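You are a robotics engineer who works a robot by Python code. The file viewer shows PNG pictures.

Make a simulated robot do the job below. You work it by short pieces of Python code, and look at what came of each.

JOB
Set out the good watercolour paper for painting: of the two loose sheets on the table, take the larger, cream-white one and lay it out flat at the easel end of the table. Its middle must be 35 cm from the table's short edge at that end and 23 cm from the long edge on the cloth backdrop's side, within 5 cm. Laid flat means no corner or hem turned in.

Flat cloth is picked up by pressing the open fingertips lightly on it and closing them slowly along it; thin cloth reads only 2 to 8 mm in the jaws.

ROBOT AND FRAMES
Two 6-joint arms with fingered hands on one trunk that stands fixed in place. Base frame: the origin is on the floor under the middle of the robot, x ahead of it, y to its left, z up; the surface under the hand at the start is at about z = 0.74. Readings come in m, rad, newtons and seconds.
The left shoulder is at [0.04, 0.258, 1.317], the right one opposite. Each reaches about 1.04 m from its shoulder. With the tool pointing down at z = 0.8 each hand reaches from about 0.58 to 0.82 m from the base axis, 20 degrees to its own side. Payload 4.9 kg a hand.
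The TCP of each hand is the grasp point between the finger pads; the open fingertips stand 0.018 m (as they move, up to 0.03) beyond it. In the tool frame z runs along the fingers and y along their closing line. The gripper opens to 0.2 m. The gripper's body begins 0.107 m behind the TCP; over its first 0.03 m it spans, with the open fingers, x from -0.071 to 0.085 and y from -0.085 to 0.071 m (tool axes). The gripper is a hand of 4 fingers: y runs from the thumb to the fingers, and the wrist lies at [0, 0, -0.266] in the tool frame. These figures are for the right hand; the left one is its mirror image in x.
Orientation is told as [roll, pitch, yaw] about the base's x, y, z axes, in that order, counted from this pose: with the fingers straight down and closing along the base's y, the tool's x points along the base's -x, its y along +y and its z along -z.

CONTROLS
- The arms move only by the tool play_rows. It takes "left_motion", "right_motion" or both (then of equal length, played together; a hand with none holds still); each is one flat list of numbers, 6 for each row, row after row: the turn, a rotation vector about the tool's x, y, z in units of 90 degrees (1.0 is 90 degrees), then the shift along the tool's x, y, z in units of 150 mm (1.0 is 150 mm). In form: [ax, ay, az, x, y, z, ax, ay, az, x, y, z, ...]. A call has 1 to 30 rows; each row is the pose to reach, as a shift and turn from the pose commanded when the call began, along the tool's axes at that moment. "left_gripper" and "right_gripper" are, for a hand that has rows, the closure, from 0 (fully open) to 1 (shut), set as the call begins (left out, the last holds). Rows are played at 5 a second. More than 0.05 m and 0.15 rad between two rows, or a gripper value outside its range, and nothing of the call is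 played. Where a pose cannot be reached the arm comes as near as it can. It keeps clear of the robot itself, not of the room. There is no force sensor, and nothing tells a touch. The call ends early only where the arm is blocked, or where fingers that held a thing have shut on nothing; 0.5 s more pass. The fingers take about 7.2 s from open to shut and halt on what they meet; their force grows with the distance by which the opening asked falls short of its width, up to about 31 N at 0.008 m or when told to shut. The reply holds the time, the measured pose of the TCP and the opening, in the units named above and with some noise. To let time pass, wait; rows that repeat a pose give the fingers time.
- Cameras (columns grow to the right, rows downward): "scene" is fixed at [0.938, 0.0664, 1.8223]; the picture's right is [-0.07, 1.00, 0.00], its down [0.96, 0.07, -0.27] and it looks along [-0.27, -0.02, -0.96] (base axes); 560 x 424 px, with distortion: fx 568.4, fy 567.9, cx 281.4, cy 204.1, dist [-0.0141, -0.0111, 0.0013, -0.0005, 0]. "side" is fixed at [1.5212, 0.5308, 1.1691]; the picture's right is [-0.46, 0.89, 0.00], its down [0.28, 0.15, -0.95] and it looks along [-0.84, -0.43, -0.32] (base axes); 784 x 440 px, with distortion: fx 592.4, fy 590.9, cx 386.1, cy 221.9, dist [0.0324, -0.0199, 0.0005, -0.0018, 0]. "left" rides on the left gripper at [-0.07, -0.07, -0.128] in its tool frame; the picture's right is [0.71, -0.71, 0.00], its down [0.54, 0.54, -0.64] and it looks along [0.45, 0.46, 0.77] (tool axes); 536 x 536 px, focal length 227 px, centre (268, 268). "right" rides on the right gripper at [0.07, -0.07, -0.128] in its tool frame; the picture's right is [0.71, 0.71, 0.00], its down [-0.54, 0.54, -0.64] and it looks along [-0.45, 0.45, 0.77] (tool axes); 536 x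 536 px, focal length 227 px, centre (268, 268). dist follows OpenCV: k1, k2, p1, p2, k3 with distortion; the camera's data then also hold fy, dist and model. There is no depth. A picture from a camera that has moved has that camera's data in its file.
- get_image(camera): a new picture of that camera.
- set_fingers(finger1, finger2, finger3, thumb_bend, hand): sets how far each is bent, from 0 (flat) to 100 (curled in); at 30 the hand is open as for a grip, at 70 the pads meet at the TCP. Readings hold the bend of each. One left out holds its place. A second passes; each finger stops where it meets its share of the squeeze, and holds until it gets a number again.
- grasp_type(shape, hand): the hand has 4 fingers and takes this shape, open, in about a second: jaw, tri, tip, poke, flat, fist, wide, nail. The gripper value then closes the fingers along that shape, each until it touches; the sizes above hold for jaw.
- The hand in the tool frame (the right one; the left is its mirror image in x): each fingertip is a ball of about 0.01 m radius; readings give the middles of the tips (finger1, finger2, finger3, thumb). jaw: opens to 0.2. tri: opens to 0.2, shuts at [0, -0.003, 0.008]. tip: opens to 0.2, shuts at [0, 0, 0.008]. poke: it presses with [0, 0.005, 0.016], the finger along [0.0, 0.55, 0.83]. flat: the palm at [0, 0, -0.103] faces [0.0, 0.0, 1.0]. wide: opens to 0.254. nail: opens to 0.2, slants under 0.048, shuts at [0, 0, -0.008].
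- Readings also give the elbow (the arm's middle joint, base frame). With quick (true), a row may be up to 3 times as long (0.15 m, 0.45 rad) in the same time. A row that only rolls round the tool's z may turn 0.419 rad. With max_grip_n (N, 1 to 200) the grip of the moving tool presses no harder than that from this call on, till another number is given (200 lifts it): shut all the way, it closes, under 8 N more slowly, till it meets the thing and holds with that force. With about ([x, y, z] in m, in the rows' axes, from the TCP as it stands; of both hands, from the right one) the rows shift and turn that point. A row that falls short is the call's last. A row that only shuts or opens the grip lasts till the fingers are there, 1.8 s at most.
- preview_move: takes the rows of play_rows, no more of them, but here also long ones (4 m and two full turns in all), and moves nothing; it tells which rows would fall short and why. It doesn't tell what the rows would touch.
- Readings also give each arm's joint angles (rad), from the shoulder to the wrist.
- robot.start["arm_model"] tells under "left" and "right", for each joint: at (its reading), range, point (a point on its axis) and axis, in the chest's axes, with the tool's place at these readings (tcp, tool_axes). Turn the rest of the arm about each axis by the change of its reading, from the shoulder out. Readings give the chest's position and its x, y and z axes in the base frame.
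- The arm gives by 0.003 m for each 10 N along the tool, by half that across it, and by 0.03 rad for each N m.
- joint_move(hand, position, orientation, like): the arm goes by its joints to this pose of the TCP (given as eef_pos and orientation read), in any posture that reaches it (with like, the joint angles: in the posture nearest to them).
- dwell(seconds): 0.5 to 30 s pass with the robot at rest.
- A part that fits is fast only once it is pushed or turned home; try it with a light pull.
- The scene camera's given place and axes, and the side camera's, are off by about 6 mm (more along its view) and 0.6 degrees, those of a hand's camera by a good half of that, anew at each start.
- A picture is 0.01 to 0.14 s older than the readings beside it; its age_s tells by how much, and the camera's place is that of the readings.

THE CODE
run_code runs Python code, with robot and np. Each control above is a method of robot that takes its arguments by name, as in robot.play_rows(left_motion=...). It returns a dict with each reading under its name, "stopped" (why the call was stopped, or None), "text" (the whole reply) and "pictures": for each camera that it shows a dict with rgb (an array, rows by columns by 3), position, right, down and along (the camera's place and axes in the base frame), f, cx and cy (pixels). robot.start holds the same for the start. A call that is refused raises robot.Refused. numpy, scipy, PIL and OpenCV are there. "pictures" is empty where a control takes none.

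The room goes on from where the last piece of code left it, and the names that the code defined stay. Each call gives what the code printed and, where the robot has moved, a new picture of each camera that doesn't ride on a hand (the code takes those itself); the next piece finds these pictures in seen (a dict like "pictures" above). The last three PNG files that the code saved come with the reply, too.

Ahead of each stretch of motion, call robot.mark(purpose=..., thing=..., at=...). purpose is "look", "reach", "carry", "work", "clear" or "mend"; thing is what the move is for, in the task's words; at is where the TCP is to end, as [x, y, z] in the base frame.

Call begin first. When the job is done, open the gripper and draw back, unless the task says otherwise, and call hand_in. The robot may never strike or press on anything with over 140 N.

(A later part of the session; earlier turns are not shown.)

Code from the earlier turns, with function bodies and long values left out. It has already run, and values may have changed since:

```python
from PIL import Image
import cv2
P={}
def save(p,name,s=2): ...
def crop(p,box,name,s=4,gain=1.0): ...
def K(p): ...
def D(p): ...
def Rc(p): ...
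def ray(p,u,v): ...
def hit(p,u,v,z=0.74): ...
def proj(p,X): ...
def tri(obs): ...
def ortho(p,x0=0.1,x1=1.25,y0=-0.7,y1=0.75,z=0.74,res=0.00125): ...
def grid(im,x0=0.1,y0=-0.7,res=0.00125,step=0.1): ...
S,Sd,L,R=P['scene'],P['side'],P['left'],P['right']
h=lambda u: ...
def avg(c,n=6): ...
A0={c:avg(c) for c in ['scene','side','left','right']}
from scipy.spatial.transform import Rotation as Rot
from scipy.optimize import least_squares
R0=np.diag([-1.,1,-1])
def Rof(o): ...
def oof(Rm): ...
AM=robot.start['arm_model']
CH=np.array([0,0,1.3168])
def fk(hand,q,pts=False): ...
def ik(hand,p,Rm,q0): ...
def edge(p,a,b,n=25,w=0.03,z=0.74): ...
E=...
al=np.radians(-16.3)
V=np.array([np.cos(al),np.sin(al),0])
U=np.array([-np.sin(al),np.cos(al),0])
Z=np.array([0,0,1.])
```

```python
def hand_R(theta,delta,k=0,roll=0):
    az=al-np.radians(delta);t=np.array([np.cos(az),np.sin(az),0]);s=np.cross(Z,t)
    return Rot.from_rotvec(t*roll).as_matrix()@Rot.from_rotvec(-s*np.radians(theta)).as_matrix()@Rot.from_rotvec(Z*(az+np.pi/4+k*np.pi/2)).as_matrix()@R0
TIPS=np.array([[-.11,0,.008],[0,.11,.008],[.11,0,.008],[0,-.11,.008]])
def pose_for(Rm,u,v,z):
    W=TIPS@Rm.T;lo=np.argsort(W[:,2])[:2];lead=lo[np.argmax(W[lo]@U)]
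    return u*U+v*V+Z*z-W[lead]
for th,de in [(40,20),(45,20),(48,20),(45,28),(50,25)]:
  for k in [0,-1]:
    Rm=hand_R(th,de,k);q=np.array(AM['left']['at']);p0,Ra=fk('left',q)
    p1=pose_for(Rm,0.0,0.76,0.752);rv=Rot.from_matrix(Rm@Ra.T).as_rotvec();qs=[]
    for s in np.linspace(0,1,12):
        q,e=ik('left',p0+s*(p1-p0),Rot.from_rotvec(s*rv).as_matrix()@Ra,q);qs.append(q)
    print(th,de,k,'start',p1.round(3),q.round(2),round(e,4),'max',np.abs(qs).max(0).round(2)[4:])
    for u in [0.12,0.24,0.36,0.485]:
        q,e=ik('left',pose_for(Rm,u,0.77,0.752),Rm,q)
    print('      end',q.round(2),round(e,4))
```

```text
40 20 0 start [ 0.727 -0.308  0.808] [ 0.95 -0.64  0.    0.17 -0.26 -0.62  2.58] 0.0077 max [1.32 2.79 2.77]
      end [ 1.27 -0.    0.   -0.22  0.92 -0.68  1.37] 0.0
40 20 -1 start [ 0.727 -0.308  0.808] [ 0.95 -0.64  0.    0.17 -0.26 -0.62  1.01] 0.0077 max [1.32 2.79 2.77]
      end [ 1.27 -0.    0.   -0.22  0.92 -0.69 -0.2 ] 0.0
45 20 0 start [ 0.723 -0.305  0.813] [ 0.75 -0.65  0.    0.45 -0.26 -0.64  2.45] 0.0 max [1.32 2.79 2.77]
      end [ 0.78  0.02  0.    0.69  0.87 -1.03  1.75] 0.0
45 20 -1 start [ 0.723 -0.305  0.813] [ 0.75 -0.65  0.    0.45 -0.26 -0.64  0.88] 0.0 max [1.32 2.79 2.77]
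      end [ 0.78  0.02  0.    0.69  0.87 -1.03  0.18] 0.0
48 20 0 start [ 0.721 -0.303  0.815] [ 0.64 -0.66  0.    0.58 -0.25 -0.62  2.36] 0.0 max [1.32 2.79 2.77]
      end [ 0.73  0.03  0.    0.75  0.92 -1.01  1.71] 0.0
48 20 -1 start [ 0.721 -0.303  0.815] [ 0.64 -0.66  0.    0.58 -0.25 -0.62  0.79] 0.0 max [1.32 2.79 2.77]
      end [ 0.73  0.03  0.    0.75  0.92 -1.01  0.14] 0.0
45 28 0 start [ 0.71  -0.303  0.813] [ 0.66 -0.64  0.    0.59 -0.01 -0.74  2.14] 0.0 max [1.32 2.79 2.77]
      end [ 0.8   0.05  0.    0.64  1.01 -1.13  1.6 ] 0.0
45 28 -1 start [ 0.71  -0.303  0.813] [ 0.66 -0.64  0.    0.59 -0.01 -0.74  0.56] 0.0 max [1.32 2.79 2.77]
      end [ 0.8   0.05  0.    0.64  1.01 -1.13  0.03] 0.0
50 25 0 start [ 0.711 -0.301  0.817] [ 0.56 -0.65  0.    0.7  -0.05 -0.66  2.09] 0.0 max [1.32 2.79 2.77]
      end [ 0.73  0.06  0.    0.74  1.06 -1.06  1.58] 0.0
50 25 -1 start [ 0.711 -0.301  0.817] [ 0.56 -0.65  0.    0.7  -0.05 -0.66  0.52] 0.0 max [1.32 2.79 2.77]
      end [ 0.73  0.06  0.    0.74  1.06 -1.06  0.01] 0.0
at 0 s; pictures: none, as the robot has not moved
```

```python
for th,de in [(60,65),(60,75),(65,62),(65,70),(65,78),(68,65)]:
  for k in [0,-1,1]:
    Rm=hand_R(th,de,k);q=np.array(AM['left']['at']);p0,Ra=fk('left',q)
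    p1=pose_for(Rm,0.0,0.775,0.752);rv=Rot.from_matrix(Rm@Ra.T).as_rotvec();qs=[]
    for s in np.linspace(0,1,15):
        q,e=ik('left',p0+s*(p1-p0),Rot.from_rotvec(s*rv).as_matrix()@Ra,q);qs.append(q)
    print(th,de,k,'turn',round(np.degrees(np.linalg.norm(rv))),'start',p1.round(3),q.round(2),round(e,4),'max',np.abs(qs).max(0).round(2)[4:])
    for u in [0.12,0.24,0.36,0.485]:
        q,e=ik('left',pose_for(Rm,u,0.775,0.752),Rm,q)
        if k==0: print('      ',u,q.round(2),round(e,4))
```

```text
60 65 0 turn 69 start [ 0.672 -0.261  0.823] [ 0.69 -0.42  0.    0.6   1.1  -1.21  1.17] 0.0 max [1.32 2.79 2.77]
       0.12 [ 0.68 -0.25  0.    0.69  1.27 -1.4   1.2 ] 0.0
       0.24 [ 0.78 -0.08  0.    0.57  1.46 -1.51  1.14] 0.0
       0.36 [ 1.01  0.07  0.    0.17  1.59 -1.53  0.92] 0.0105
       0.485 [ 1.02  0.2   0.    0.17  1.64 -1.6   0.91] 0.0465
60 65 -1 turn 134 start [ 0.672 -0.261  0.823] [ 0.69 -0.42  0.    0.6   1.1  -1.21 -0.4 ] 0.0 max [1.32 2.79 2.77]
60 65 1 turn 79 start [ 0.672 -0.261  0.823] [ 0.69 -0.42  0.    0.6   1.1  -1.21  2.74] 0.0 max [1.36 2.79 3.01]
60 75 0 turn 74 start [ 0.665 -0.248  0.823] [ 0.96 -0.37  0.    0.17  1.29 -1.25  0.93] 0.0026 max [1.32 2.79 2.77]
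       0.12 [ 1.04 -0.21  0.    0.06  1.44 -1.39  0.87] 0.0
       0.24 [ 1.01 -0.06  0.    0.17  1.52 -1.58  0.92] 0.01
       0.36 [ 1.02  0.08  0.    0.17  1.59 -1.68  0.92] 0.0338
       0.485 [ 1.04  0.22  0.    0.17  1.64 -1.74  0.9 ] 0.0709
60 75 -1 turn 142 start [ 0.665 -0.248  0.823] [ 0.96 -0.37  0.    0.17  1.29 -1.25 -0.64] 0.0026 max [1.32 2.79 2.77]
60 75 1 turn 73 start [ 0.665 -0.248  0.823] [ 0.96 -0.37  0.    0.17  1.29 -1.25  2.5 ] 0.0025 max [1.38 2.79 2.99]
65 62 0 turn 72 start [ 0.673 -0.258  0.826] [ 0.63 -0.41  0.    0.66  1.18 -1.17  1.11] 0.0 max [1.32 2.79 2.77]
       0.12 [ 0.63 -0.24  0.    0.73  1.36 -1.35  1.15] 0.0
       0.24 [ 0.73 -0.07  0.    0.61  1.55 -1.47  1.1 ] 0.0
       0.36 [ 0.98  0.08  0.    0.17  1.7  -1.52  0.88] 0.0089
       0.485 [ 0.99  0.22  0.    0.17  1.75 -1.59  0.89] 0.0458
65 62 -1 turn 133 start [ 0.673 -0.258  0.826] [ 0.63 -0.41  0.    0.66  1.18 -1.17 -0.46] 0.0 max [1.32 2.79 2.77]
65 62 1 turn 84 start [ 0.673 -0.258  0.826] [ 0.63 -0.41  0.    0.66  1.18 -1.17  2.68] 0.0 max [1.38 2.79 3.01]
65 70 0 turn 76 start [ 0.668 -0.248  0.826] [ 0.78 -0.36  0.    0.43  1.32 -1.26  1.  ] 0.0 max [1.32 2.79 2.77]
       0.12 [ 0.78 -0.21  0.    0.49  1.47 -1.46  1.04] 0.0
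       0.24 [ 0.97 -0.05  0.    0.17  1.63 -1.53  0.89] 0.0039
       0.36 [ 0.99  0.1   0.    0.17  1.7  -1.64  0.9 ] 0.0285
       0.485 [ 1.01  0.23  0.    0.17  1.74 -1.71  0.89] 0.0664
65 70 -1 turn 139 start [ 0.668 -0.248  0.826] [ 0.78 -0.36  0.    0.43  1.32 -1.26 -0.57] 0.0 max [1.32 2.79 2.77]
65 70 1 turn 80 start [ 0.668 -0.248  0.826] [ 0.78 -0.36  0.    0.43  1.32 -1.26  2.57] 0.0 max [1.39 2.79 3.  ]
65 78 0 turn 80 start [ 0.664 -0.237  0.826] [ 0.94 -0.33  0.    0.17  1.42 -1.33  0.87] 0.0113 max [1.42 2.79 2.77]
       0.12 [ 0.97 -0.18  0.    0.17  1.54 -1.51  0.88] 0.0105
       0.24 [ 0.99 -0.03  0.    0.17  1.63 -1.66  0.9 ] 0.0235
       0.36 [ 1.01  0.11  0.    0.17  1.69 -1.76  0.9 ] 0.0491
       0.485 [ 1.03  0.24  0.    0.17  1.73 -1.82  0.89] 0.0878
65 78 -1 turn 146 start [ 0.664 -0.237  0.826] [ 0.94 -0.33  0.    0.17  1.42 -1.33 -0.7 ] 0.0113 max [1.42 2.79 2.77]
65 78 1 turn 76 start [ 0.664 -0.237  0.826] [ 0.94 -0.33  0.    0.17  1.42 -1.33  2.44] 0.0113 max [1.42 2.8  2.99]
68 65 0 turn 76 start [ 0.67  -0.251  0.827] [ 0.67 -0.37  0.    0.58  1.31 -1.22  1.02] 0.0 max [1.32 2.79 2.77]
       0.12 [ 0.68 -0.21  0.    0.63  1.48 -1.4   1.07] 0.0
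       0.24 [ 0.82 -0.05  0.    0.42  1.66 -1.51  0.98] 0.0
       0.36 [ 0.97  0.1   0.    0.17  1.76 -1.59  0.87] 0.02
       0.485 [ 0.99  0.23  0.    0.17  1.81 -1.66  0.88] 0.058
68 65 -1 turn 136 start [ 0.67  -0.251  0.827] [ 0.67 -0.38  0.    0.58  1.31 -1.22 -0.55] 0.0 max [1.32 2.79 2.77]
68 65 1 turn 85 start [ 0.67  -0.251  0.827] [ 0.67 -0.38  0.    0.58  1.31 -1.22  2.59] 0.0 max [1.4  2.79 3.  ]
at 0 s; pictures: none, as the robot has not moved
```

```python
crop(A0['side'],(430,80,620,230),'a.png',7)
def hitx(p,u,v,x):
    d=ray(p,u,v);o=p['position'];return o+d*(x-o[0])/d[0]
for n,(u_,v_) in dict(tb=(962,232),tm=(917,291),td=(900,340),tt=(897,368),fb=(1125,240),fm=(1169,315),fd=(1187,374),ft=(1188,403)).items():
    print(n,(hitx(A0['side'],h(u_),h(v_),0.6695)-[0.6695,0.31,0.9365]).round(4))
crop(A0['left'],(130,280,410,420),'b.png',5)
TL=np.array([0.6695,0.31,0.9365])+TIPS@R0.T
print(proj(A0['left'],TL),proj(A0['side'],TL),proj(A0['scene'],TL))
crop(A0['scene'],(360,170,550,300),'c.png',7)
```

```text
tb [ 0.     -0.0606  0.1007]
tm [ 0.     -0.0941  0.0532]
td [ 0.     -0.1066  0.0131]
tt [ 0.     -0.1083 -0.0098]
fb [0.    0.058 0.103]
fm [0.     0.0929 0.0531]
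fd [0.     0.1094 0.0124]
ft [ 0.      0.1123 -0.0085]
[[120.19100375 132.37799364]
 [187.50959617 316.95352904]
 [348.07294875 317.14903421]
 [414.63642426 132.14644971]] [[493.19567888 210.70136513]
 [592.11101021 200.67324221]
 [533.96141164 175.18925651]
 [447.28280205 182.51882542]] [[442.42539756 273.74252893]
 [509.53534109 211.91760568]
 [442.01527065 144.50091647]
 [375.03437335 202.12448018]]
at 0 s; pictures: a.png, b.png, c.png
```

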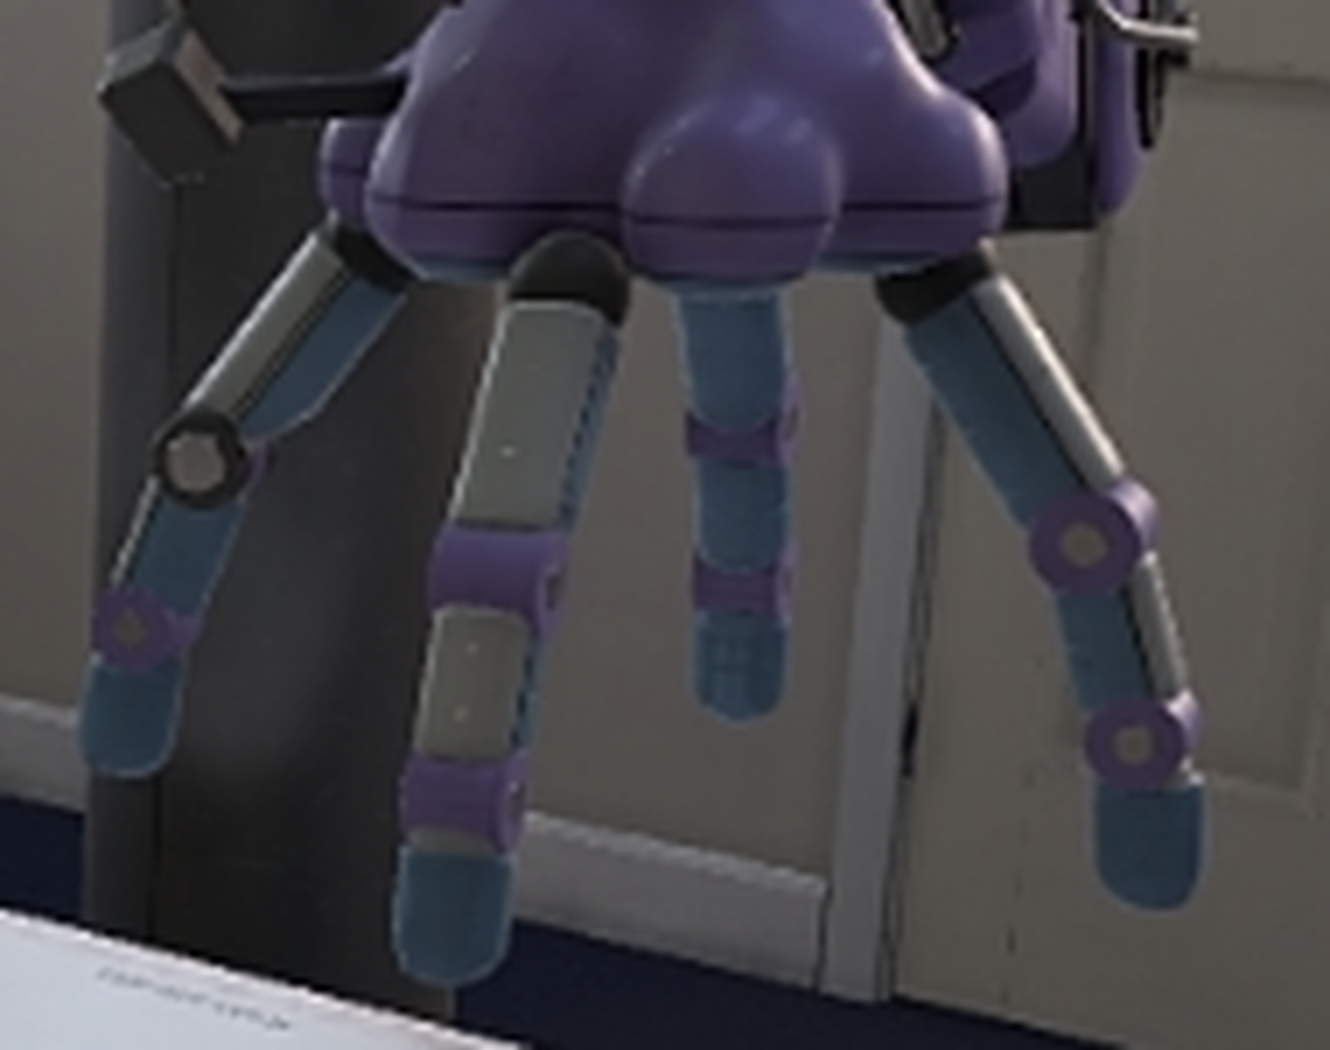

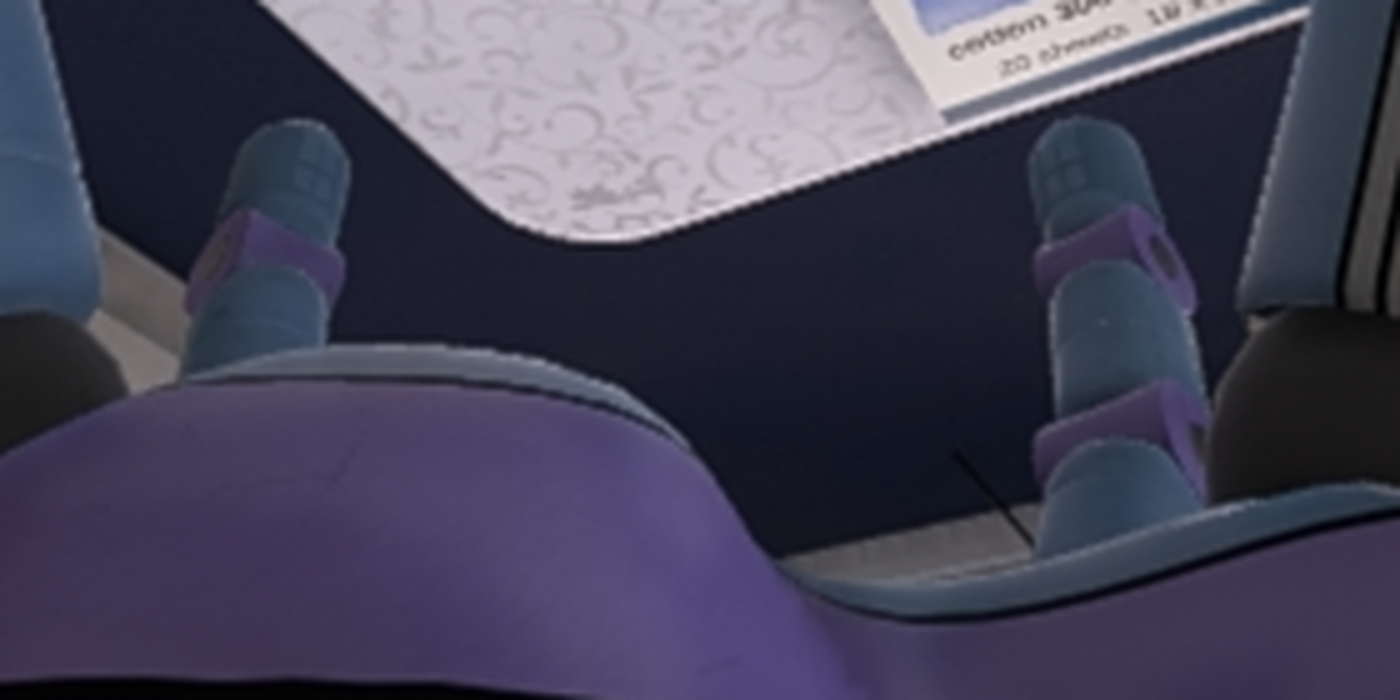

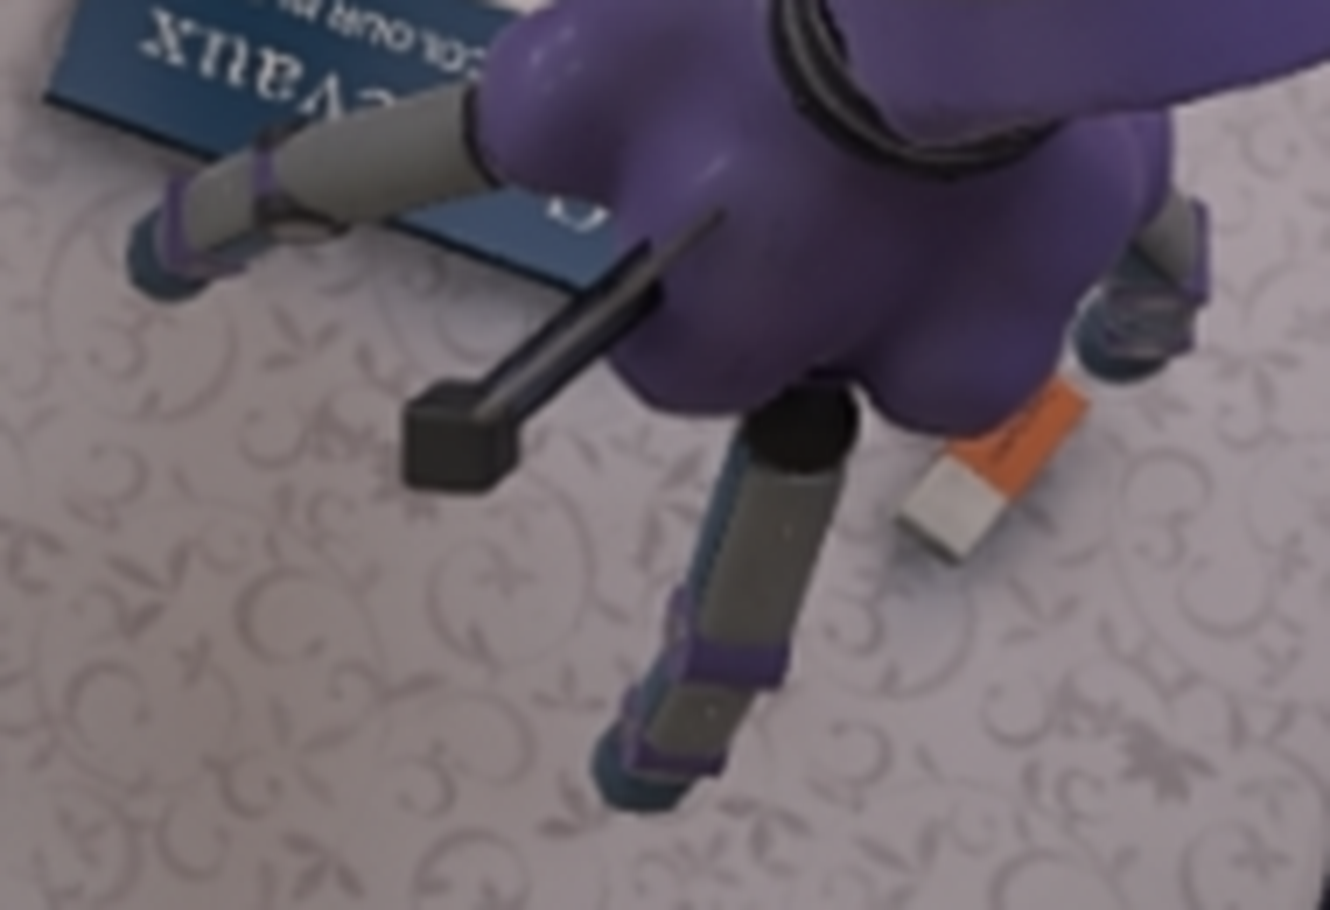

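```python
from scipy.optimize import minimize
def wrist_ik(w,q0=(0.7,-0.1,0.7)):
    def f(x): return fk('left',[x[0],x[1],0,x[2],0,0,0],True)[2][5]-w
    s=least_squares(f,q0,bounds=([-1,-1.5,0.06],[3,2,2.5]));return s.x,np.linalg.norm(s.fun)
SH=np.array([0.04,0.2581,1.3168])
def geo(Rm,ball,fi):
    tcp=ball-Rm@TIPS[fi];w=tcp-Rm[:,2]*0.2657;d=np.linalg.norm(w-SH)
    leff=(d*d+0.3746**2-0.399**2)/(2*0.3746);q2=np.arcsin(np.clip((w[1]-SH[1])/leff,-1,1))
    others=min((Rm@(TIPS[j]-TIPS[fi]))[2] for j in range(4) if j!=fi)
    kn=TIPS[fi]*[.98,.98,0]+[0,0,-0.013];kh=(Rm@(kn-TIPS[fi]))[2]
    return d,q2,others,kh
res={}
for fi in [1,2]:
  for us,vv in [(0.005,0.773)]:
    b0=us*U+vv*V+0.751*Z;b1=b0+0.482*U
    def Rs(x):
        A=Rot.from_rotvec(x[:3]).as_matrix()@R0;return A,Rot.from_rotvec([x[3],x[4],0]).as_matrix()@A
    def con(x):
        A,B=Rs(x);o=[]
        for Rm,b in[(A,b0),(B,b1)]:
            d,q2,ot,kh=geo(Rm,b,fi);o+=[(0.757-d)*10,q2+0.37,(ot-0.045)*10,(kh-0.0095)*50]
        return np.array(o)
    x0=np.r_[Rot.from_matrix(hand_R(60,40)@Rot.from_rotvec([0,0,-0.7 if fi==1 else 0.7]).as_matrix()@R0.T).as_rotvec(),0,0]
    s=minimize(lambda x:x[3]**2+x[4]**2+0.05*x[:3]@x[:3],x0,constraints={'type':'ineq','fun':con},method='SLSQP')
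    A,B=Rs(s.x);print(fi,s.success,s.x.round(3),'turn',np.degrees([np.linalg.norm(s.x[:3]),np.linalg.norm(s.x[3:])]).round(),np.round(geo(A,b0,fi),3),np.round(geo(B,b1,fi),3),A[:,2].round(2),B[:,2].round(2))
    res[fi]=s.x
```

```text
1 False [-1.258 -0.141  1.038  0.03  -0.034] turn [94.  3.] [ 0.757 -0.373  0.043  0.009] [0.84  0.206 0.05  0.009] [ 0.61 -0.71 -0.36] [ 0.62 -0.7  -0.36]
2 False [-0.752 -0.939 -0.318  0.405 -0.314] turn [71. 29.] [ 0.757 -0.374  0.042  0.009] [0.765 0.145 0.094 0.011] [ 0.61 -0.7  -0.37] [ 0.73 -0.54 -0.41]
at 0 s; pictures: none, as the robot has not moved
```

```python
fi=2
for us,vv,st,dm in [(0.005,0.77,0.48,0.762),(0.012,0.77,0.478,0.76),(0.012,0.765,0.478,0.758),(0.005,0.76,0.478,0.757),(0.015,0.773,0.475,0.76)]:
    b0=us*U+vv*V+0.751*Z;b1=b0+st*U
    def con(x):
        A,B=Rs(x);o=[]
        for Rm,b in[(A,b0),(B,b1)]:
            d,q2,ot,kh=geo(Rm,b,fi);o+=[(dm-d)*10,q2+0.375,(ot-0.04)*10,(kh-0.0095)*50]
        return np.array(o)
    s=minimize(lambda x:x[3]**2+x[4]**2+0.05*x[:3]@x[:3],res[2],constraints={'type':'ineq','fun':con},method='SLSQP')
    A,B=Rs(s.x);print((us,vv,st,dm),s.success,s.x.round(3),'turn',np.degrees([np.linalg.norm(s.x[:3]),np.linalg.norm(s.x[3:])]).round(),np.round(geo(A,b0,fi),3),np.round(geo(B,b1,fi),3))
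    q=np.array([0.7,-0.3,0,0.6,1.1,-1.1,1.5])
    for t in [0,0.5,1]:
        Rm=Rot.from_rotvec(t*np.r_[s.x[3:],0]).as_matrix()@A;q,e=ik('left',b0+t*(b1-b0)-Rm@TIPS[fi],Rm,q);print('    ',q.round(2),round(e,4))
    res[(us,vv)]=s.x
print([round(np.linalg.norm(fk('left',[0.7,0,0,q4,0,0,0],True)[2][5]-SH),4) for q4 in [0.17,0.3,0.4,0.5,0.6]])
```

```text
(0.005, 0.77, 0.48, 0.762) True [-0.754 -0.934 -0.306  0.408 -0.316] turn [71. 30.] [ 0.755 -0.375  0.04   0.01 ] [0.762 0.144 0.095 0.011]
     [ 0.67 -0.38  0.    0.62  1.08 -0.61  0.84] 0.0
     [ 0.62 -0.12  0.    0.84  1.17 -0.82  0.78] 0.0
     [ 0.81  0.15  0.    0.52  1.53 -0.87  0.29] 0.0
(0.012, 0.77, 0.478, 0.76) True [-0.739 -0.945 -0.278  0.413 -0.31 ] turn [71. 30.] [ 0.75  -0.375  0.04   0.01 ] [0.76  0.146 0.095 0.01 ]
     [ 0.64 -0.39  0.    0.67  1.03 -0.6   0.88] 0.0
     [ 0.6  -0.12  0.    0.86  1.15 -0.8   0.8 ] 0.0
     [ 0.79  0.15  0.    0.55  1.52 -0.84  0.3 ] 0.0
(0.012, 0.765, 0.478, 0.758) True [-0.743 -0.942 -0.286  0.407 -0.306] turn [71. 29.] [ 0.747 -0.375  0.04   0.009] [0.758 0.151 0.096 0.011]
     [ 0.62 -0.39  0.    0.7   1.02 -0.62  0.9 ] 0.0
     [ 0.59 -0.12  0.    0.88  1.15 -0.82  0.81] 0.0
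     [ 0.78  0.15  0.    0.57  1.52 -0.86  0.33] 0.0
(0.005, 0.76, 0.478, 0.757) True [-0.763 -0.927 -0.322  0.399 -0.31 ] turn [71. 29.] [ 0.748 -0.375  0.04   0.01 ] [0.757 0.152 0.096 0.011]
     [ 0.62 -0.39  0.    0.68  1.05 -0.66  0.87] 0.0
     [ 0.59 -0.12  0.    0.88  1.18 -0.86  0.8 ] 0.0
     [ 0.77  0.16  0.    0.59  1.51 -0.9   0.35] 0.0
(0.015, 0.773, 0.475, 0.76) True [-0.73  -0.951 -0.262  0.416 -0.308] turn [70. 30.] [ 0.75  -0.375  0.04   0.009] [0.76  0.142 0.095 0.01 ]
     [ 0.64 -0.39  0.    0.67  1.02 -0.58  0.89] 0.0
     [ 0.6  -0.12  0.    0.86  1.14 -0.78  0.8 ] 0.0
     [ 0.79  0.14  0.    0.55  1.52 -0.81  0.29] 0.0
[np.float64(0.7737), np.float64(0.7721), np.float64(0.7686), np.float64(0.7632), np.float64(0.7559)]
at 0 s; pictures: none, as the robot has not moved
```

```python
x=res[(0.005,0.77)];RA,RB=Rs(x);ROLL=np.r_[x[3:],0];TIP=TIPS[2]
CMD={h_:(fk(h_,AM[h_]['at'])[0],R0.copy()) for h_ in['left','right']}
def rows(hand,poses):
    p0,Ra=CMD[hand];o=[]
    for p,Rm in poses: o+=list(Rot.from_matrix(Ra.T@Rm).as_rotvec()/(np.pi/2))+list(Ra.T@(p-p0)/0.15)
    return [float(a) for a in o]
def slerp(A,B,t): return Rot.from_rotvec(t*Rot.from_matrix(B@A.T).as_rotvec()).as_matrix()@A
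def ease(t): t=np.clip(t,0,1);return t*t*(3-2*t)
US,VS=0.008,0.771
hover=US*U+VS*V+0.775*Z-RA@TIP
N=24;pl0=CMD['left'][0];pr0=CMD['right'][0]
PL=[];PR=[]
pr1=np.array([0.71,-0.53,1.05]);RR1=Rof([0,-0.42,0])
for i in range(1,N+1):
    t=i/N;s=ease(t);p=pl0+s*(hover-pl0);p[2]=pl0[2]+(hover[2]-pl0[2])*ease((t-0.55)/0.45)
    PL.append((p,slerp(R0,RA,ease(t/0.85))))
    s=ease(i/14);PR.append((pr0+s*(pr1-pr0),slerp(R0,RR1,s)))
def cloud(p,Rm,m):
    pts=[]
    for T in TIPS:
        for f,z in[(1,.008),(.98,-.013),(.85,-.053),(.54,-.1),(.54,-.13)]: pts.append([T[0]*f,T[1]*f,z])
    pts+=[[0.075*m,-0.075,-.135],[0,0,-.2],[0,0,-.266]]
    return p+np.array(pts)@Rm.T
from scipy.spatial.distance import cdist
print('gap between hands',min(cdist(cloud(*a,-1),cloud(*b,1)).min() for a,b in zip(PL,PR)))
print('lowest left',np.round([cloud(*a,-1)[:,2].min() for a in PL],3))
print('lowest right',np.round([cloud(*a,1)[:,2].min() for a in PR],3))
print(robot.preview_move(left_motion=rows('left',PL),right_motion=rows('right',PR))['text'])
def stroke(t,z,L=0.478,v1=0.773):
    Rm=Rot.from_rotvec(t*ROLL).as_matrix()@RA
    return ((US+t*L)*U+(VS+t*(v1-VS))*V+z*Z-Rm@TIP,Rm)
full=PL[1::2]+[stroke(t,0.745) for t in np.linspace(0,1,12)]
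print(robot.preview_move(left_motion=rows('left',full),right_motion=rows('right',PR[1::2]+[PR[-1]]*12))['text'])
```

```text
gap between hands 0.19411144974550326
lowest left [0.927 0.925 0.922 0.918 0.913 0.907 0.9   0.893 0.886 0.88  0.873 0.867
 0.862 0.856 0.848 0.838 0.828 0.817 0.806 0.796 0.788 0.781 0.777 0.775]
lowest right [0.929 0.932 0.936 0.942 0.948 0.955 0.962 0.97  0.977 0.984 0.989 0.994
 0.997 0.998 0.998 0.998 0.998 0.998 0.998 0.998 0.998 0.998 0.998 0.998]
left hand would fall short: row 13, 14, 15, 16, 17, 18, 19, 20, 21, 22, 23, 24 (row 13: the arm would meet the robot's body; short by 0.009 m and 0.017 rad; no clear posture reaches the last pose from here)
left fingertips at the last pose, as now bent (base frame): [[0.869, -0.192, 0.954], [0.865, -0.122, 0.815], [0.742, -0.209, 0.775], [0.746, -0.278, 0.914]]
right fingertips at the last pose, as now bent (base frame): [[0.614, -0.53, 0.998], [0.713, -0.421, 1.043], [0.813, -0.53, 1.087], [0.713, -0.64, 1.043]]
left hand would fall short: row 7, 8, 9, 10, 11, 12, 13, 14, 15, 16, 17 (row 7: the arm would meet the robot's body; short by 0.044 m and 0.122 rad; another posture of the arm reaches the last pose)
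left fingertips at the last pose, as now bent (base frame): [[0.944, 0.187, 0.946], [0.978, 0.306, 0.851], [0.879, 0.25, 0.745], [0.844, 0.131, 0.84]]
right fingertips at the last pose, as now bent (base frame): [[0.614, -0.53, 0.998], [0.713, -0.421, 1.043], [0.813, -0.53, 1.087], [0.713, -0.64, 1.043]]
at 0 s; pictures: scene, side
```

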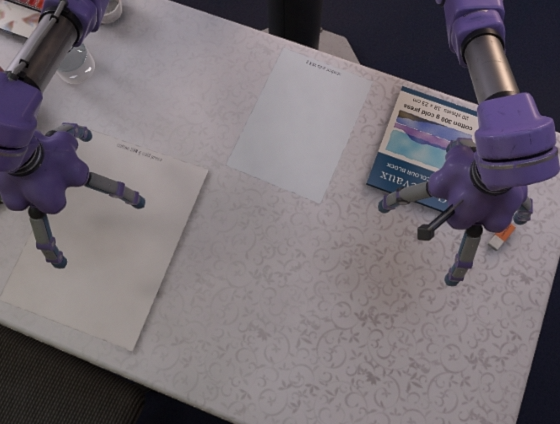

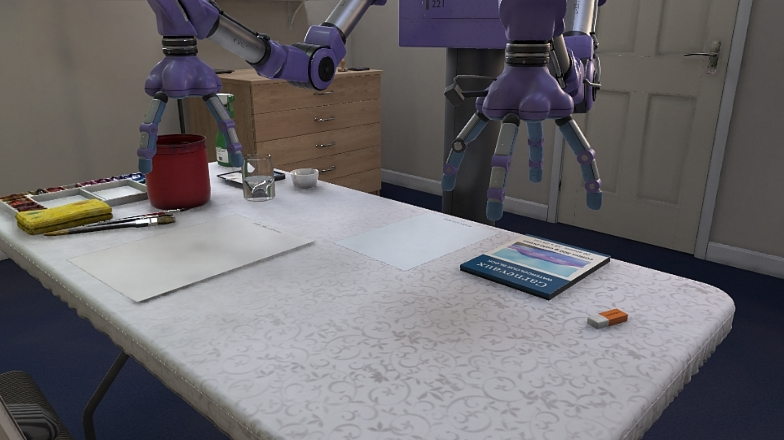

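```python
q=np.array(AM['left']['at'])
for i,a in enumerate(PL):
    q,e=ik('left',*a,q)
    if i>=10: print(i+1,q.round(2),fk('left',q,True)[2][[3,5]].round(3).tolist())
for i,t in enumerate(np.linspace(0,1,12)):
    q,e=ik('left',*stroke(t,0.745),q);print('s',i+13,q.round(2))
def ok(hand,p,Rm,show=False):
    p0,Ra=CMD[hand];ps=[(p0+s*(p-p0),slerp(Ra,Rm,s)) for s in [0.25,0.5,0.75,1]]
    other='right' if hand=='left' else 'left';sg=-1 if other=='right' else 1
    po=[(np.array([0.66,sg*0.55,1.0]),Rof([0,-0.3,0]))]*4
    t=robot.preview_move(**{hand+'_motion':rows(hand,ps),other+'_motion':rows(other,po)})['text'].split('\n')[0]
    return t
for q1,q4 in [(0.7,0.6),(0.9,0.5),(1.1,0.4)]:
    for q2 in [-0.15,-0.2,-0.25,-0.3,-0.35]:
        p,Rm=fk('left',[q1,q2,0,q4,1.1,-1.0,1.0]);print(q1,q2,q4,fk('left',[q1,q2,0,q4,1.1,-1.0,1.0],True)[2][5].round(3),ok('left',p,Rm)[:150])
```

```text
11 [ 0.47 -0.13  0.    1.55  0.89 -1.82  2.06] [[0.236, 0.209, 1.001], [0.608, 0.204, 1.144]]
12 [ 0.45 -0.17  0.    1.54  0.85 -1.69  1.96] [[0.228, 0.194, 0.999], [0.606, 0.186, 1.129]]
13 [ 0.43 -0.21  0.    1.51  0.83 -1.57  1.86] [[0.222, 0.179, 0.999], [0.605, 0.167, 1.114]]
14 [ 0.42 -0.25  0.    1.47  0.81 -1.45  1.75] [[0.218, 0.165, 1.001], [0.605, 0.147, 1.096]]
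15 [ 0.42 -0.28  0.    1.41  0.81 -1.32  1.64] [[0.216, 0.154, 1.003], [0.607, 0.127, 1.077]]
16 [ 0.42 -0.31  0.    1.34  0.81 -1.2   1.53] [[0.216, 0.144, 1.007], [0.611, 0.106, 1.056]]
17 [ 0.44 -0.33  0.    1.26  0.83 -1.09  1.41] [[0.219, 0.136, 1.011], [0.615, 0.086, 1.035]]
18 [ 0.46 -0.35  0.    1.16  0.86 -0.99  1.31] [[0.225, 0.13, 1.018], [0.619, 0.065, 1.016]]
19 [ 0.49 -0.36  0.    1.07  0.89 -0.9   1.21] [[0.234, 0.125, 1.025], [0.624, 0.046, 0.999]]
20 [ 0.53 -0.38  0.    0.97  0.92 -0.83  1.13] [[0.243, 0.121, 1.033], [0.629, 0.029, 0.987]]
21 [ 0.56 -0.39  0.    0.88  0.93 -0.77  1.07] [[0.253, 0.118, 1.042], [0.633, 0.013, 0.978]]
22 [ 0.6  -0.39  0.    0.81  0.95 -0.72  1.03] [[0.261, 0.116, 1.05], [0.636, 0.001, 0.971]]
23 [ 0.62 -0.4   0.    0.75  0.97 -0.68  0.99] [[0.268, 0.114, 1.056], [0.638, -0.006, 0.967]]
24 [ 0.63 -0.4   0.    0.73  0.97 -0.67  0.98] [[0.27, 0.114, 1.059], [0.638, -0.008, 0.965]]
s 13 [ 0.69 -0.38  0.    0.57  1.12 -0.59  0.79]
s 14 [ 0.65 -0.33  0.    0.67  1.09 -0.66  0.83]
s 15 [ 0.63 -0.29  0.    0.73  1.09 -0.71  0.84]
s 16 [ 0.62 -0.24  0.    0.77  1.11 -0.74  0.83]
s 17 [ 0.62 -0.19  0.    0.79  1.14 -0.78  0.8 ]
s 18 [ 0.63 -0.14  0.    0.8   1.17 -0.8   0.77]
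s 19 [ 0.64 -0.09  0.    0.79  1.22 -0.82  0.72]
s 20 [ 0.66 -0.04  0.    0.77  1.27 -0.83  0.65]
s 21 [ 0.69  0.01  0.    0.73  1.33 -0.84  0.58]
s 22 [ 0.72  0.06  0.    0.67  1.4  -0.84  0.48]
s 23 [ 0.78  0.1   0.    0.58  1.48 -0.85  0.37]
s 24 [ 0.86  0.14  0.    0.42  1.58 -0.85  0.21]
0.7 -0.15 0.6 [0.675 0.15  0.921] every row is in reach
0.7 -0.2 0.6 [0.671 0.115 0.926] every row is in reach
0.7 -0.25 0.6 [0.666 0.08  0.932] every row is in reach
0.7 -0.3 0.6 [0.659 0.045 0.939] left hand would fall short: row 3, 4 (row 3: the arm would meet the robot's body; short by 0.038 m and 0.087 rad; no clear posture reaches the last po
0.7 -0.35 0.6 [0.652 0.011 0.948] left hand would fall short: row 3, 4 (row 3: the arm would meet the robot's body; short by 0.101 m and 0.227 rad; no clear posture reaches the last po
0.9 -0.15 0.5 [0.733 0.148 1.016] every row is in reach
0.9 -0.2 0.5 [0.728 0.111 1.02 ] every row is in reach
0.9 -0.25 0.5 [0.721 0.076 1.025] every row is in reach
0.9 -0.3 0.5 [0.713 0.04  1.031] every row is in reach
0.9 -0.35 0.5 [0.704 0.005 1.038] left hand would fall short: row 3, 4 (row 3: the arm would meet the robot's body; short by 0.062 m and 0.14 rad; no clear posture reaches the last pos
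1.1 -0.15 0.4 [0.774 0.146 1.12 ] every row is in reach
1.1 -0.2 0.4 [0.769 0.109 1.123] every row is in reach
1.1 -0.25 0.4 [0.761 0.072 1.127] every row is in reach
1.1 -0.3 0.4 [0.752 0.036 1.131] every row is in reach
1.1 -0.35 0.4 [0.741 0.    1.137] left hand would fall short: row 4 (row 4: the arm would meet the robot's body; short by 0.144 m and 0.349 rad; another posture of the arm reaches the
at 0 s; pictures: scene, side
```

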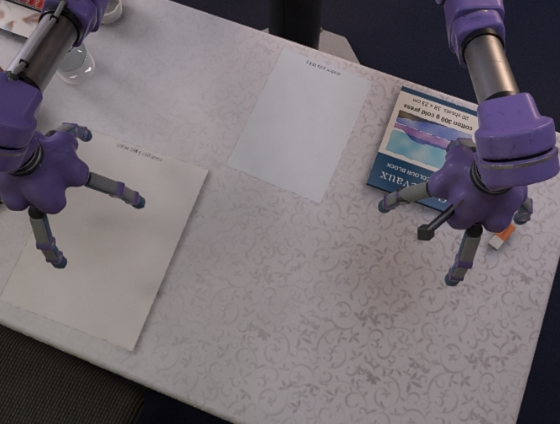

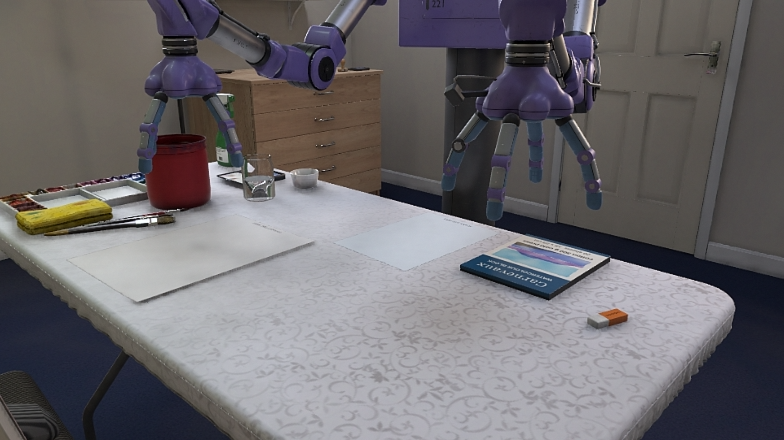

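```python
RD=Rof([0,0,al+np.pi/4])
def rp(u,v,z): return u*U+v*V+z*Z
N=12;PR=[]
tgt=rp(-0.105,0.71,0.763)
for i in range(1,N+1):
    t=i/N;p=pr0+ease(t/0.8)*(tgt-pr0);p[2]=pr0[2]+ease(t)*(tgt[2]-pr0[2]);PR.append((p,slerp(R0,RD,ease(t/0.8))))
print(robot.preview_move(right_motion=rows('right',PR+[(rp(u,0.713,0.757),RD) for u in np.linspace(-0.105,0.155,14)]))['text'])
print(np.linspace(-0.105,0.155,14).round(3))
# left: constant heading, smallest turn
for fi in [1,2]:
  for u0 in [0.225,0.235]:
    b0=rp(u0,0.773,0.748);b1=rp(0.487,0.773,0.748)
    def con(x):
        A=Rot.from_rotvec(x).as_matrix()@R0;o=[]
        for b in[b0,b1]:
            d,q2,ot,kh=geo(A,b,fi);o+=[(0.762-d)*10,q2+0.2,(ot-0.035)*10,(kh-0.0095)*50]
        return np.array(o)
    x0=Rot.from_matrix(hand_R(60,10)@Rot.from_rotvec([0,0,-0.4 if fi==1 else 0.4]).as_matrix()@R0.T).as_rotvec()
    s=minimize(lambda x:x@x,x0,constraints={'type':'ineq','fun':con},method='SLSQP')
    A=Rot.from_rotvec(s.x).as_matrix()@R0;print(fi,u0,s.success,s.x.round(3),round(np.degrees(np.linalg.norm(s.x))),np.round(geo(A,b0,fi),3),np.round(geo(A,b1,fi),3))
    for b in[b0,b1]: print('   ',ik('left',b-A@TIPS[fi],A,[0.7,-0.1,0,0.6,1.1,-0.9,1.2])[0].round(2))
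print(robot.get_image(camera='right').keys())
```

```text
every row is in reach
right fingertips at the last pose, as now bent (base frame): [[0.632, -0.104, 0.749], [0.676, 0.044, 0.749], [0.823, 0.001, 0.749], [0.781, -0.148, 0.749]]
[-0.105 -0.085 -0.065 -0.045 -0.025 -0.005  0.015  0.035  0.055  0.075
  0.095  0.115  0.135  0.155]
1 0.225 False [-0.973 -0.696  0.14 ] 69 [ 0.705 -0.201  0.035  0.009] [0.766 0.164 0.035 0.009]
    [ 0.45 -0.21  0.    1.02  1.18 -0.92  1.53]
    [ 0.81  0.17  0.    0.45  1.75 -1.13  1.22]
1 0.235 True [-0.945 -0.694  0.168] 68 [ 0.704 -0.2    0.035  0.01 ] [0.762 0.154 0.035 0.01 ]
    [ 0.46 -0.21  0.    1.02  1.12 -0.91  1.59]
    [ 0.78  0.16  0.    0.52  1.68 -1.09  1.29]
2 0.225 False [-0.521 -1.077  0.173] 69 [ 0.704 -0.204  0.034  0.009] [0.765 0.162 0.034 0.009]
    [ 0.45 -0.21  0.    1.02  0.57 -0.43  1.51]
    [ 0.79  0.17  0.    0.47  1.58 -0.56  0.77]
2 0.235 True [-0.493 -1.064  0.185] 68 [ 0.704 -0.2    0.035  0.01 ] [0.762 0.154 0.035 0.01 ]
    [ 0.46 -0.21  0.    1.02  0.49 -0.45  1.61]
    [ 0.78  0.16  0.    0.52  1.46 -0.54  0.89]
dict_keys(['stopped', 'text', 'taken', 'pictures'])
at 0 s; pictures: scene, side
```

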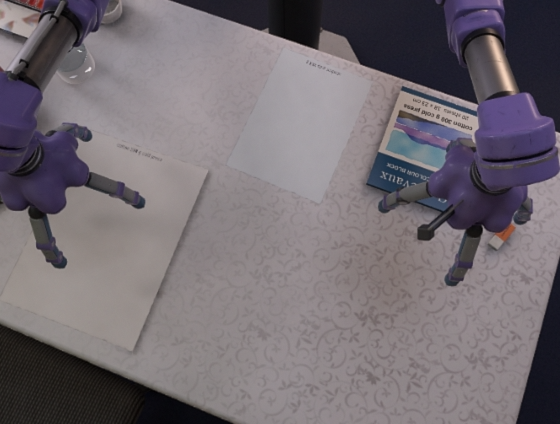

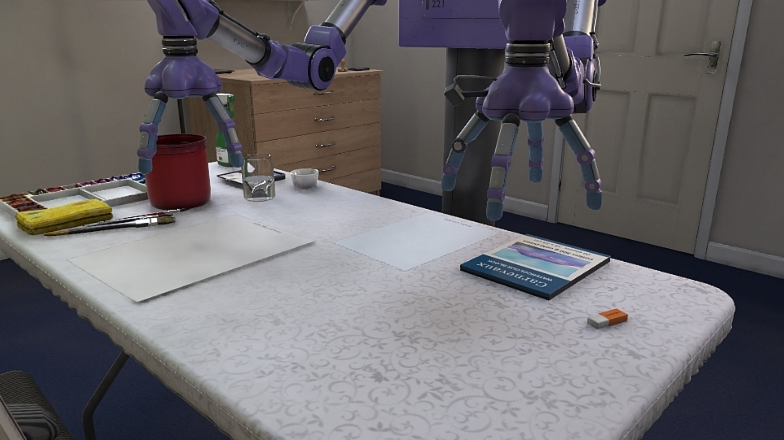

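```python
def play(**kw):
    args={}
    for h_ in ['left','right']:
        if h_ in kw: args[h_+'_motion']=rows(h_,kw[h_])
    r=robot.play_rows(**args)
    for h_ in ['left','right']:
        if h_ in kw:
            CMD[h_]=kw[h_][-1];p=np.array(r[h_+'_eef_pos']);Rm=Rof(r[h_+'_orientation'])
            W=p+np.array(r[h_+'_fingertips'])@Rm.T
            print(h_,'pos',p,'err mm (u,v,z)',(np.array([U,V,Z])@(p-CMD[h_][0])*1000).round(1),'rot err',(np.array([U,V,Z])@Rot.from_matrix(Rm@CMD[h_][1].T).as_rotvec()).round(4))
            print('  tips uvz',(W@np.array([U,V,Z]).T).round(4).tolist());print('  tool',r[h_+'_fingertips'],r[h_+'_bend'],r[h_+'_joint angles'])
    print('stopped',r['stopped'],'t',r['time_s']);
    if r['stopped']: print(r['text'])
    return r
N=12;PR=[];tgt=rp(-0.112,0.707,0.763)
for i in range(1,N+1):
    t=i/N;p=pr0+ease(t/0.8)*(tgt-pr0);p[2]=pr0[2]+ease(t)*(tgt[2]-pr0[2]);PR.append((p,slerp(R0,RD,ease(t/0.8))))
robot.mark(purpose='reach',thing='larger cream-white sheet',at=[float(a) for a in rp(-0.112,0.707,0.758)])
r=play(right=PR)
H1=avg('right',6);save(H1,'a.png');print(H1['position'])
```

```text
right pos [ 0.6459 -0.3053  0.762 ] err mm (u,v,z) [ 0.3 -1.4 -1. ] rot err [-0.0035  0.0021  0.0001]
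  tips uvz [[-0.1885, 0.6287, 0.7538], [-0.0347, 0.6291, 0.754], [-0.035, 0.7822, 0.7543], [-0.1901, 0.7832, 0.7544]]
  tool [[0.1087, 0.0002, 0.0078], [-0.0004, 0.1086, 0.0079], [-0.1084, 0.0001, 0.0081], [0.0006, -0.1103, 0.0077]] [30.0, 30.0, 30.0, 30.0] [0.499, 0.087, 0.0, 1.206, 0.799, -2.105, -1.384]
stopped None t 2.8
[ 0.6168 -0.4011  0.8902]
at 3 s; pictures: scene, side, a.png
```

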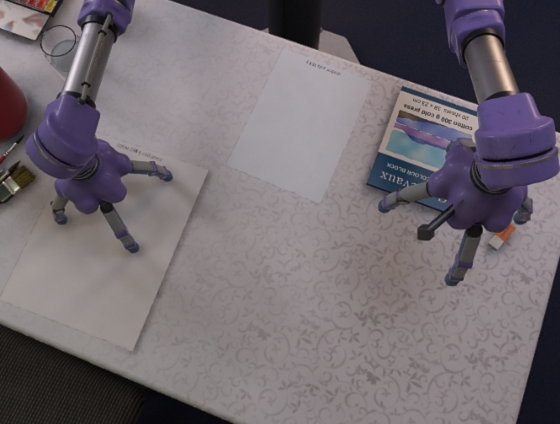

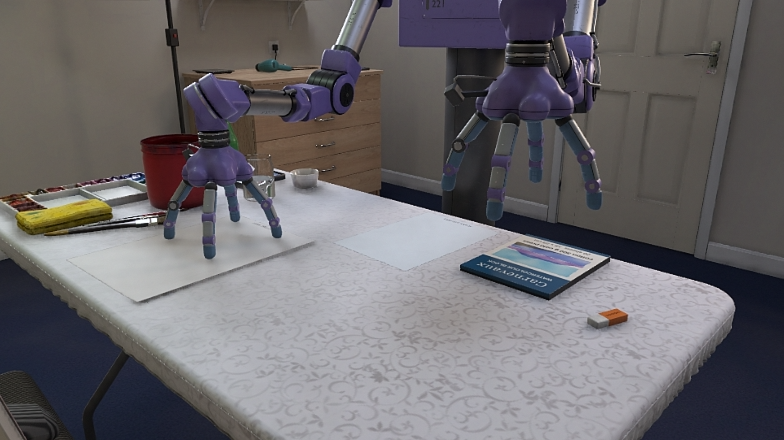

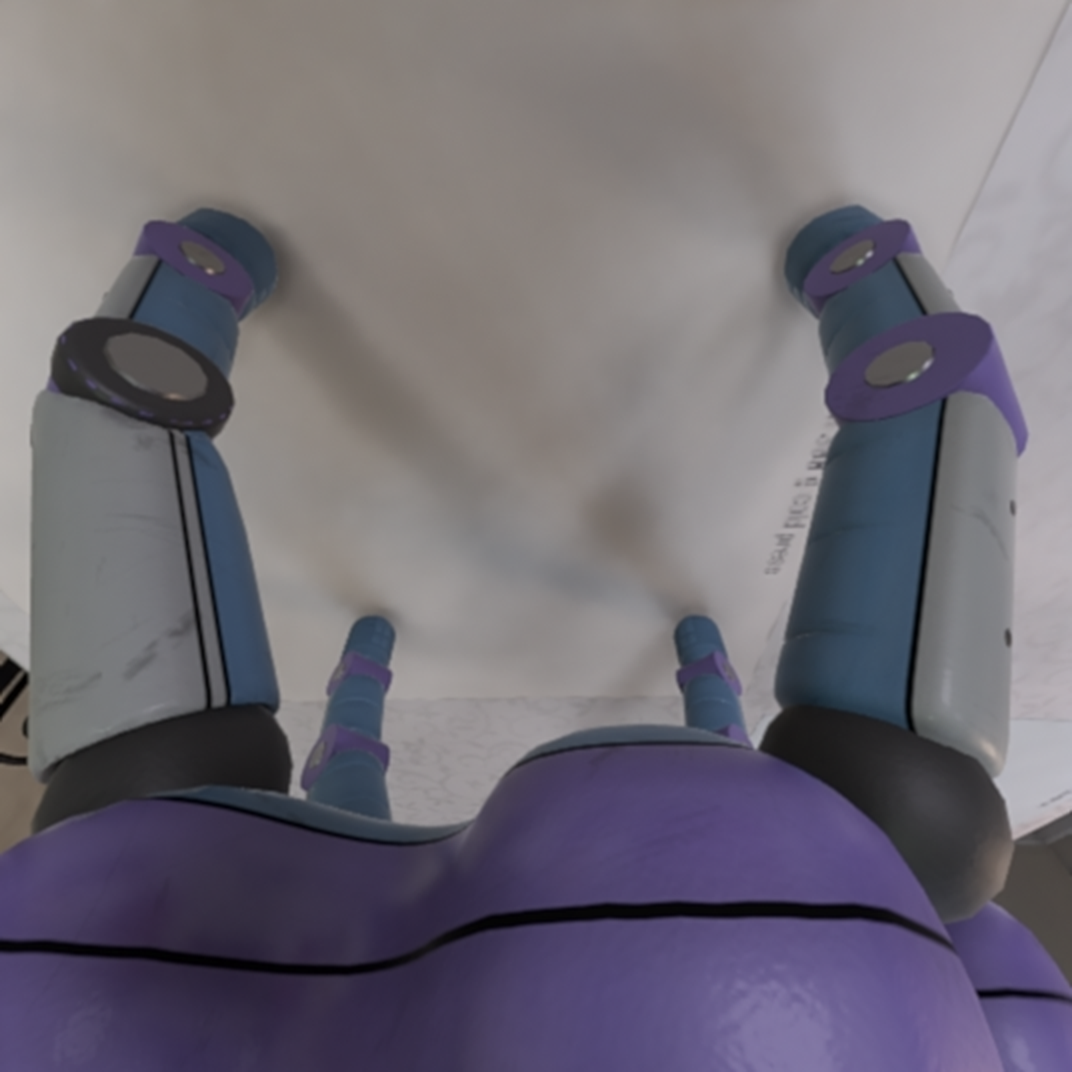

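```python
def campose(c,n=10):
    ps=[robot.get_image(camera=c)['pictures'][c] for _ in range(n)]
    a=np.array([q['position'] for q in ps]);print('cam',a.mean(0).round(4),a.std(0).round(4))
campose('right')
r=play(right=[(rp(-0.112,0.707,z),RD) for z in [0.761,0.759]])
campose('right')
save(avg('right',2),'a.png')
```

```text
cam [ 0.6168 -0.4011  0.8902] [0. 0. 0.]
right pos [ 0.647  -0.3069  0.7584] err mm (u,v,z) [-1.   0.1 -0.6] rot err [-0.0042  0.0014  0.0001]
  tips uvz [[-0.1897, 0.6302, 0.7502], [-0.0359, 0.6306, 0.7503], [-0.0362, 0.7837, 0.7507], [-0.1914, 0.7847, 0.7509]]
  tool [[0.1087, 0.0002, 0.0078], [-0.0004, 0.1086, 0.0079], [-0.1084, 0.0001, 0.0081], [0.0006, -0.1103, 0.0077]] [30.0, 30.0, 30.0, 30.0] [0.503, 0.089, 0.0, 1.192, 0.791, -2.089, -1.395]
stopped None t 3.5
cam [ 0.6185 -0.4026  0.8877] [0. 0. 0.]
at 4 s; pictures: scene, side, a.png
```

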